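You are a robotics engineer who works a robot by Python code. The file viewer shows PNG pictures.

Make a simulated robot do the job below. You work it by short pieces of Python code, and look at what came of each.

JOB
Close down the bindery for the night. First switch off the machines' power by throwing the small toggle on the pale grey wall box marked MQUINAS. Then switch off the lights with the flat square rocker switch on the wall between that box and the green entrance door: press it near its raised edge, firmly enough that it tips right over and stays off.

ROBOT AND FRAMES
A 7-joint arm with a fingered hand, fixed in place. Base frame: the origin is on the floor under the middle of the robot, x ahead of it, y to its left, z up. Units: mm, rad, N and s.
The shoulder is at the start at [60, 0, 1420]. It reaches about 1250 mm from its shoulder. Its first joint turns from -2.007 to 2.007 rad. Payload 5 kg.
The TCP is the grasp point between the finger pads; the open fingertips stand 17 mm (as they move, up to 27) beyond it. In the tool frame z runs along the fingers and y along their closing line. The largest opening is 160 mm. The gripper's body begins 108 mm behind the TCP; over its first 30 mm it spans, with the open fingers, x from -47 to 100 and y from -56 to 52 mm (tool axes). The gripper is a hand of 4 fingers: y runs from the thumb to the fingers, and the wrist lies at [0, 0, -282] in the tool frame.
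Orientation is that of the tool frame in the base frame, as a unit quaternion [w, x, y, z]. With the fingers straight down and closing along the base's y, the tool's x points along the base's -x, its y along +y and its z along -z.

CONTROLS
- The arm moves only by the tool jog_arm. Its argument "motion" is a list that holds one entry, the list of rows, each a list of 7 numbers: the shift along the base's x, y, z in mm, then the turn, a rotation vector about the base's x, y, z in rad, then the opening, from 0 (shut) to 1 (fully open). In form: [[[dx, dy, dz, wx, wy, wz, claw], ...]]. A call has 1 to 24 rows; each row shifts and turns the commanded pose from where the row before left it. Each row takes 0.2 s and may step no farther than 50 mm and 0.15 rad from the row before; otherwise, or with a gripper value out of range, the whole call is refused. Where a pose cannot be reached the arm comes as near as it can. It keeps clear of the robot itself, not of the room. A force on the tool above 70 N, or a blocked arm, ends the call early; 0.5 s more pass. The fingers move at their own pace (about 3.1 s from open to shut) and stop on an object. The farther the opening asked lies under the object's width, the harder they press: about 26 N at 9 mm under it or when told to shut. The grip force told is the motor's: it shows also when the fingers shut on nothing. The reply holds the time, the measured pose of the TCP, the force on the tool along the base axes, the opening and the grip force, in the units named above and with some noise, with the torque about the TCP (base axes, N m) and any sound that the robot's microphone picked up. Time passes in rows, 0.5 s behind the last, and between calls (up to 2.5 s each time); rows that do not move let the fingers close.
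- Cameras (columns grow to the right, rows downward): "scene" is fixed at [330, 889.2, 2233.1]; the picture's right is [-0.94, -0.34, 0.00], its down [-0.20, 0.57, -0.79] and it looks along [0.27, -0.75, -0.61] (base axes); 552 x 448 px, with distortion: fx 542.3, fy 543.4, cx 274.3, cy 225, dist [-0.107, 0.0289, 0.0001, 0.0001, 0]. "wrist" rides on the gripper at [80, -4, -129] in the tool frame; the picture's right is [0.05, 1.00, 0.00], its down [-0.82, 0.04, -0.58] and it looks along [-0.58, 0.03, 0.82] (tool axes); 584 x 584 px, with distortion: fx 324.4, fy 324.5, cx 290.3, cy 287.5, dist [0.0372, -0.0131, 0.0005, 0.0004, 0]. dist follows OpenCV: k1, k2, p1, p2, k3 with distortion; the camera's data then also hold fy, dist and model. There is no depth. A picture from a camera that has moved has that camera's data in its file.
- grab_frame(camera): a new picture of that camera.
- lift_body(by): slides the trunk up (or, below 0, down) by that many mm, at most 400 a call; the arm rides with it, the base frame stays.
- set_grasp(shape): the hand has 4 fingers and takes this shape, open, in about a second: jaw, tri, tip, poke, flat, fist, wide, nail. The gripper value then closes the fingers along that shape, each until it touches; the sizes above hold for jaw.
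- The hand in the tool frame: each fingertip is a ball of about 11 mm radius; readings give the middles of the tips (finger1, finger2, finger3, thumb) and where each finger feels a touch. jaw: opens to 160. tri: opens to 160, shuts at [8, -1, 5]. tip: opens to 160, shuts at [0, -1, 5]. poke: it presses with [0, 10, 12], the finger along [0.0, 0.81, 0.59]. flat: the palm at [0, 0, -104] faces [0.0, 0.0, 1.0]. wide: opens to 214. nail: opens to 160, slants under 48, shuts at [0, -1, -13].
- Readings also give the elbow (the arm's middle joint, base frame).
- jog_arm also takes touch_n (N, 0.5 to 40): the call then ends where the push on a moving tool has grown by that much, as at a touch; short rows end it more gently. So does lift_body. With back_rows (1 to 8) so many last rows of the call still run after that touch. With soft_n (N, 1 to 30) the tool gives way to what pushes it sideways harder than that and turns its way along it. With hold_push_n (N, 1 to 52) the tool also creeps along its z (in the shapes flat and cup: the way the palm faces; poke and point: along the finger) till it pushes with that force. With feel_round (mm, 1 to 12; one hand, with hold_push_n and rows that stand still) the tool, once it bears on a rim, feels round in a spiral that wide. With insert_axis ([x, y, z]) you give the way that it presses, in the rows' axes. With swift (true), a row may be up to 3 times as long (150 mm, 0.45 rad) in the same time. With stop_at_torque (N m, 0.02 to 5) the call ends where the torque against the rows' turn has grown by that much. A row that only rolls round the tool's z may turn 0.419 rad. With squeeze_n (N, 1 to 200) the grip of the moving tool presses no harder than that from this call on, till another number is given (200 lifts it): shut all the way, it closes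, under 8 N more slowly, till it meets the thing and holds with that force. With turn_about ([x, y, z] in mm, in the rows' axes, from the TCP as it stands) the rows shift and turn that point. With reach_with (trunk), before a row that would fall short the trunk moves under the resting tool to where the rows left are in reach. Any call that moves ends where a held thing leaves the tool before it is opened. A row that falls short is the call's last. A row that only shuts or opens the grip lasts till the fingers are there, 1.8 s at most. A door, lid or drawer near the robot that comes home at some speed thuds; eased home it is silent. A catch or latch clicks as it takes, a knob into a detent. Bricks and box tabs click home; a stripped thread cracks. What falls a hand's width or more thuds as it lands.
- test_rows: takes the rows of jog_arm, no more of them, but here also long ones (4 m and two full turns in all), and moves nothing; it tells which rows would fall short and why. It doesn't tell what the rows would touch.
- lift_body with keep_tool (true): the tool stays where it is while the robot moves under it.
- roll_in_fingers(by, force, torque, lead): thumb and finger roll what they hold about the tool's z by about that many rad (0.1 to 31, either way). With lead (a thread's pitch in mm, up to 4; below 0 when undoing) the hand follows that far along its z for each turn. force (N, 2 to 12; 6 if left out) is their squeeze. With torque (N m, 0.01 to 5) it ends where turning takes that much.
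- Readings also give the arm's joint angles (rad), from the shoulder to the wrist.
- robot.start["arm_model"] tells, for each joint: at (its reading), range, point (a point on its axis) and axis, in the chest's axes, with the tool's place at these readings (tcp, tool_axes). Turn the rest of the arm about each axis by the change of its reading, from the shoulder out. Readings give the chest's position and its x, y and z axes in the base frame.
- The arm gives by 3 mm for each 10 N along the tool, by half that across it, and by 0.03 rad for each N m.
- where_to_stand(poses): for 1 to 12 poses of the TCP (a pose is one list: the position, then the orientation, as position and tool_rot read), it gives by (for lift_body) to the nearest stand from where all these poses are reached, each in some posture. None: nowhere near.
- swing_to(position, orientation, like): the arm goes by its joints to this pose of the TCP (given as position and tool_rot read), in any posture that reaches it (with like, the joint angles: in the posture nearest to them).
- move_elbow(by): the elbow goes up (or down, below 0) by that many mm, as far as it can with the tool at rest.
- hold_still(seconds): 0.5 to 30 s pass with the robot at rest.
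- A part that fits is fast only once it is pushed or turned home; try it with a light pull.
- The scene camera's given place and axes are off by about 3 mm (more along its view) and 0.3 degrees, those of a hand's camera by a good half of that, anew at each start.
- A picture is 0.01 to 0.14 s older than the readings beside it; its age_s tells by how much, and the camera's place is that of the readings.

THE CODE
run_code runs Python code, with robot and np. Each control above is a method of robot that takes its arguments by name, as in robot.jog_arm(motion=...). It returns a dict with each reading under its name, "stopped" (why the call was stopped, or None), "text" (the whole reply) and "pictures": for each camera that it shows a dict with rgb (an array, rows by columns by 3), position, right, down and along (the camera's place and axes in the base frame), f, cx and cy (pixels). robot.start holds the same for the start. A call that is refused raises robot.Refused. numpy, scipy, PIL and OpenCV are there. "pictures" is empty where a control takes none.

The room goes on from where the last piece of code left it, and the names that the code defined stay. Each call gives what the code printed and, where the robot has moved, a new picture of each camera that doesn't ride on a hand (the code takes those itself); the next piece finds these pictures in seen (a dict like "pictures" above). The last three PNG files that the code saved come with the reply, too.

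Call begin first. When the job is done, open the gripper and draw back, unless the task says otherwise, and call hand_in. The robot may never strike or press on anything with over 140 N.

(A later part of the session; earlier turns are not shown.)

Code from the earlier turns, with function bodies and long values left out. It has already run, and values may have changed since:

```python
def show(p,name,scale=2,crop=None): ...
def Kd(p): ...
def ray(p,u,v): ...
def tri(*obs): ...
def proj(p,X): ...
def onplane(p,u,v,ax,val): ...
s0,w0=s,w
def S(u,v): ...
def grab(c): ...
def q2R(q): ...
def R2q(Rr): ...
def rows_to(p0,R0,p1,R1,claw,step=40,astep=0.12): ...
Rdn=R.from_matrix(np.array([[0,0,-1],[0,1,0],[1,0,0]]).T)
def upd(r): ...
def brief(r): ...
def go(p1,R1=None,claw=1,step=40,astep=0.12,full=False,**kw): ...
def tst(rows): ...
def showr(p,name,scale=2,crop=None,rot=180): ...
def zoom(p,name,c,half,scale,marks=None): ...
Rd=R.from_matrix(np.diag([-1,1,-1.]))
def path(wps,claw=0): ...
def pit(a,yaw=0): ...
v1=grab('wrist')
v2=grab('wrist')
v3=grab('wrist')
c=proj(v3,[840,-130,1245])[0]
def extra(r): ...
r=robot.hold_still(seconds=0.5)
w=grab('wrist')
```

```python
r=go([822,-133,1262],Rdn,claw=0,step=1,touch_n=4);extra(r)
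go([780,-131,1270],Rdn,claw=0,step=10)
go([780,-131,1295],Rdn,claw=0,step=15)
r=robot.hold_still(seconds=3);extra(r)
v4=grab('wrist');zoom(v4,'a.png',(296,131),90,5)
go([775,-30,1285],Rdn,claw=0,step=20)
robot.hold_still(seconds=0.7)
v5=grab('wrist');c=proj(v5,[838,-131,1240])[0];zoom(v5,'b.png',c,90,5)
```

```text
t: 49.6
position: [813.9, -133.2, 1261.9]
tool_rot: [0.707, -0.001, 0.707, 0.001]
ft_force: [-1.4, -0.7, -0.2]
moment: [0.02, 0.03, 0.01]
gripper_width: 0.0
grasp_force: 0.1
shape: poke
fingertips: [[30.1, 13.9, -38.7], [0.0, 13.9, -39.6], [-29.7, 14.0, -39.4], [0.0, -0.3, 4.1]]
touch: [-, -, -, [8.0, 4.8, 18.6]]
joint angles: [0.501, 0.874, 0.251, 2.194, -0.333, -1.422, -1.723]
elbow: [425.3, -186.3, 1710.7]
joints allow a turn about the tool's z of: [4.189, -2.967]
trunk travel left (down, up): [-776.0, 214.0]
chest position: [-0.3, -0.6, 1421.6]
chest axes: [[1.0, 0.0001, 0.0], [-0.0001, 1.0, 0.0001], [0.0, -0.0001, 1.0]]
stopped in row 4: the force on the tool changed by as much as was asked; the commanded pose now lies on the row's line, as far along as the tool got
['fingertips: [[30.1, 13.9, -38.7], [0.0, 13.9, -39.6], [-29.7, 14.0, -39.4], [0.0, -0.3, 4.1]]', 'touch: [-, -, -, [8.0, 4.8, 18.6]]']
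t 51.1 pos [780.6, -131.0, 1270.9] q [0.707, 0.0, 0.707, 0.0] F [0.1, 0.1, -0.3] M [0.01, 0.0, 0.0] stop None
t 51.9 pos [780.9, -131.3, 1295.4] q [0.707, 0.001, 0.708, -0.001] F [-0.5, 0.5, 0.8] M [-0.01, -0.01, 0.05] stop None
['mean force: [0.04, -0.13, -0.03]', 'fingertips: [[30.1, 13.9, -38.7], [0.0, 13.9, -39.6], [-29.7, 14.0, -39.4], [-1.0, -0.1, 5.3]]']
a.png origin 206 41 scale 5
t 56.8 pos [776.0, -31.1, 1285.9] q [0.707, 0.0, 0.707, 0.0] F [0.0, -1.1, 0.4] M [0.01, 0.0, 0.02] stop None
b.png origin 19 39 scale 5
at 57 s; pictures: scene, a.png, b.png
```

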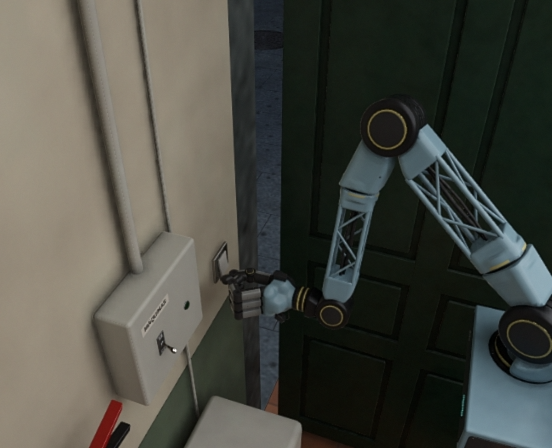

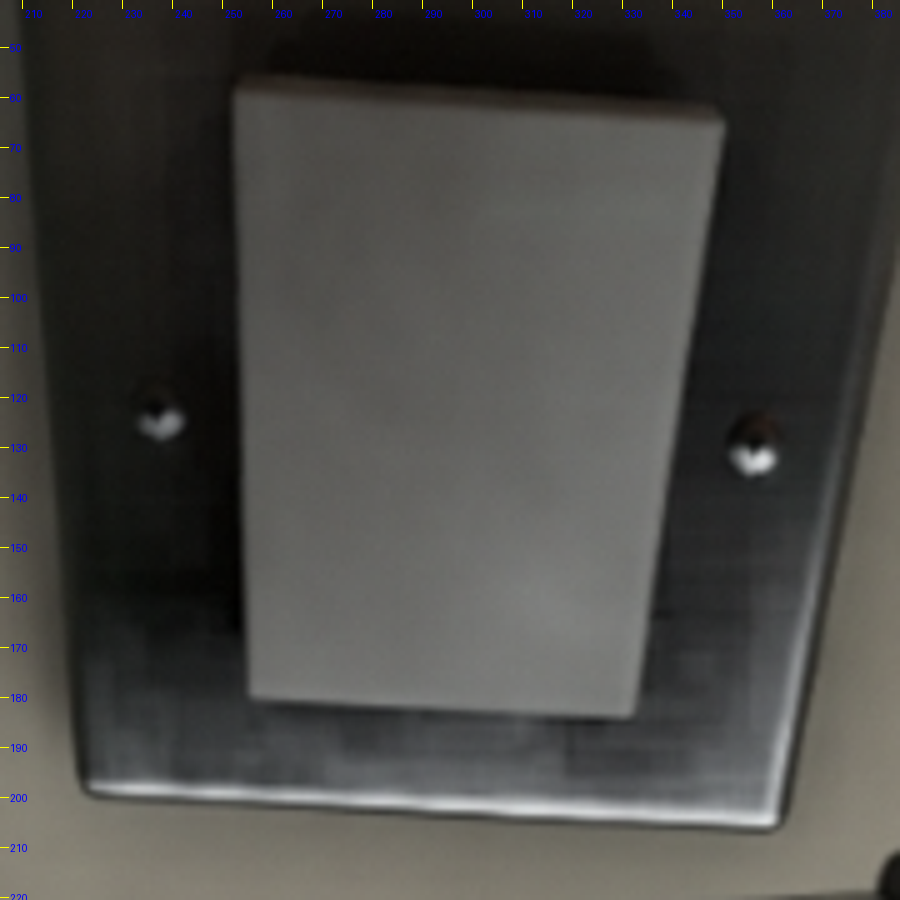

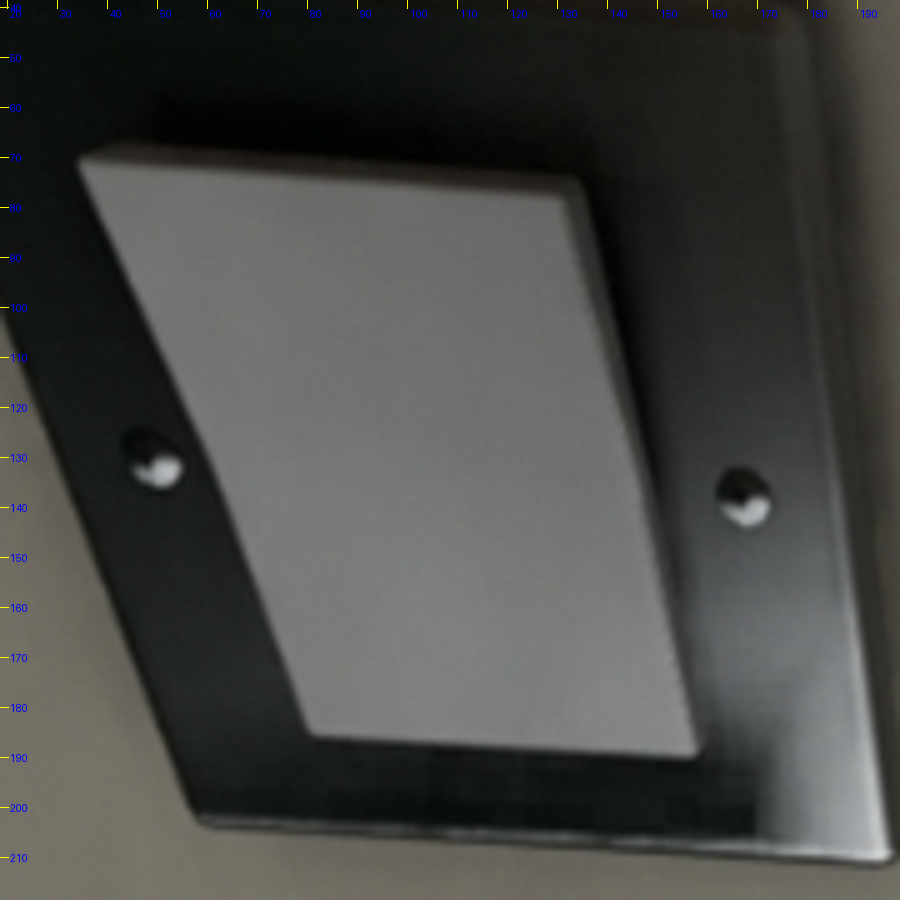

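```python
print('top L',tri((v4,332.5,184),(v5,158,190)),'top R',tri((v4,255.3,180),(v5,80.5,185.5)))
print('bot L',tri((v4,350.3,65),(v5,131,78.5)),'bot R',tri((v4,252.3,59),(v5,34,71)))
wp=[([740,-90,1270],Rdn),([590,-90,1280],Rd)]
t=tst(path(wp))
if 'every row' in t['text']:
    for p1,R1 in wp:
        r=go(p1,R1,claw=0,step=25,astep=0.1);print(r['joint angles'],r['elbow'])
        if r['stopped']: break
    if not r['stopped']:
        robot.set_grasp(shape='jaw')
        r=robot.hold_still(seconds=5);print(r['text'])
s=grab('scene');show(s,'s2.png',5,(80,210,280,420))
```

```text
top L (array([ 835.8, -110.6, 1270.4]), [0.1, 0.1]) top R (array([ 834.6, -153.6, 1270. ]), [0.2, 0.2])
bot L (array([ 828.9, -110.5, 1216. ]), [0.0, 0.0]) bot R (array([ 828.2, -153.6, 1215.8]), [0.1, 0.1])
every row is in reach
t 58.7 pos [741.4, -92.1, 1272.5] q [0.707, 0.0, 0.707, 0.0] F [0.2, -0.1, -0.5] M [-0.03, 0.02, 0.0] stop None
[0.466, 0.831, 0.255, 2.386, -0.288, -1.574, -1.768] [420.5, -169.2, 1724.8]
t 62.3 pos [590.4, -89.6, 1281.8] q [0.001, -0.002, 1.0, -0.001] F [-0.2, -0.1, 0.7] M [0.03, -0.05, -0.01] stop None
[0.524, 0.354, 0.417, 2.093, -0.216, 0.733, -1.541] [252.8, -92.3, 1878.8]
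t: 68.2
position: [592.2, -90.9, 1280.1]
tool_rot: [0.0, -0.002, 1.0, -0.001]
ft_force: [-0.5, -0.4, 0.1]
mean force: [0.01, -0.09, 0.03]
moment: [0.0, -0.01, 0.03]
gripper_width: 159.5
grasp_force: 0.0
shape: jaw
fingertips: [[30.0, 91.2, 7.3], [-0.6, 91.5, 6.4], [-30.2, 90.3, 7.2], [-0.3, -93.1, 4.3]]
joint angles: [0.522, 0.356, 0.417, 2.089, -0.218, 0.737, -1.539]
elbow: [252.4, -90.8, 1877.4]
trunk travel left (down, up): [-776.0, 214.0]
chest position: [0.5, -0.2, 1420.8]
chest axes: [[1.0, 0.0, -0.0001], [0.0, 1.0, 0.0], [0.0001, 0.0, 1.0]]
at 68 s; pictures: scene, s2.png
```

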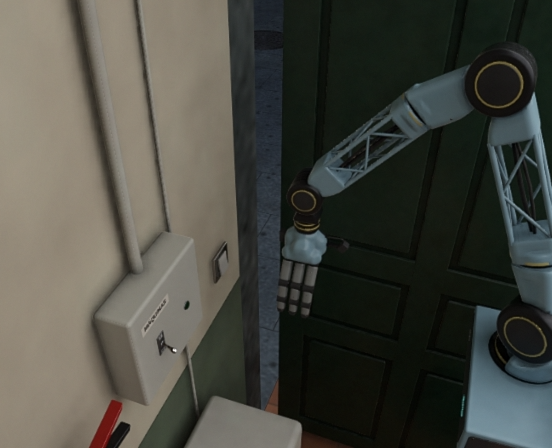

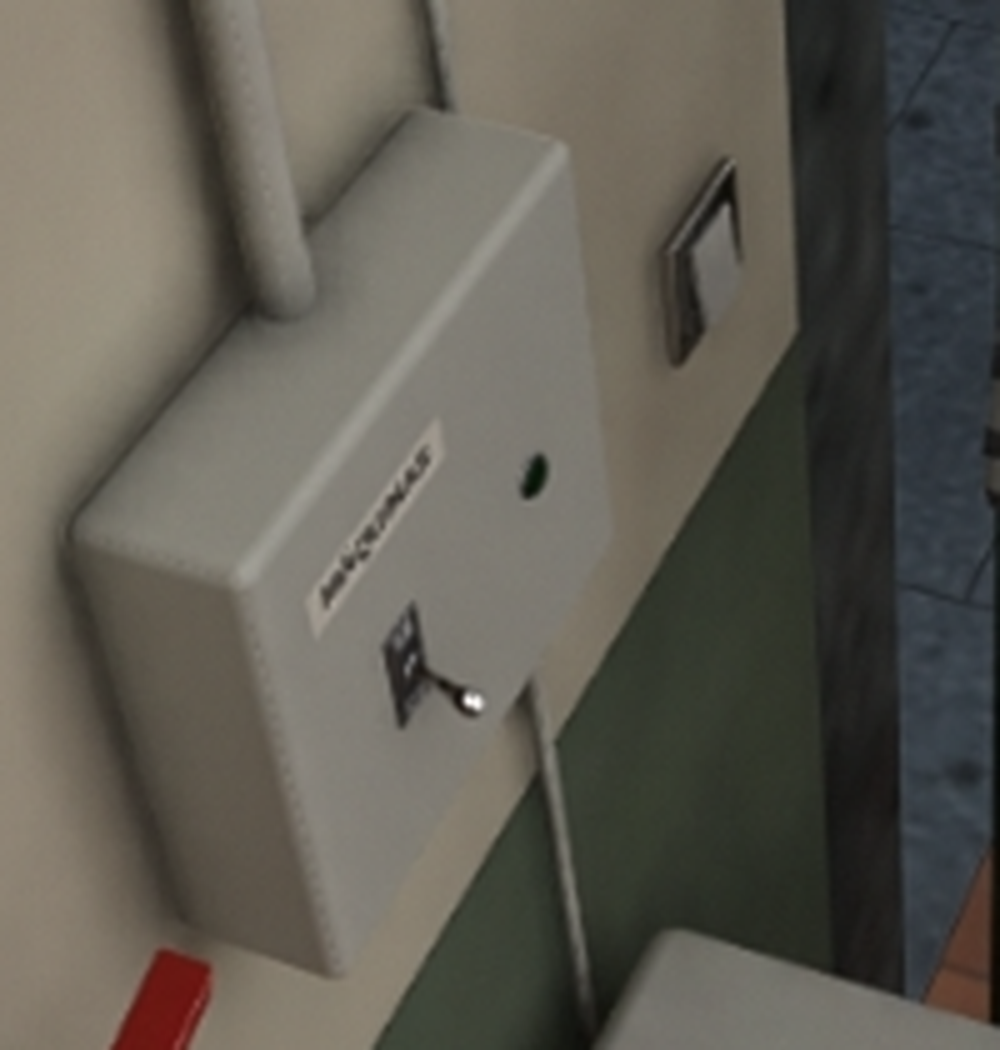

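Request:
hand_in()

```text
Handed in.
```

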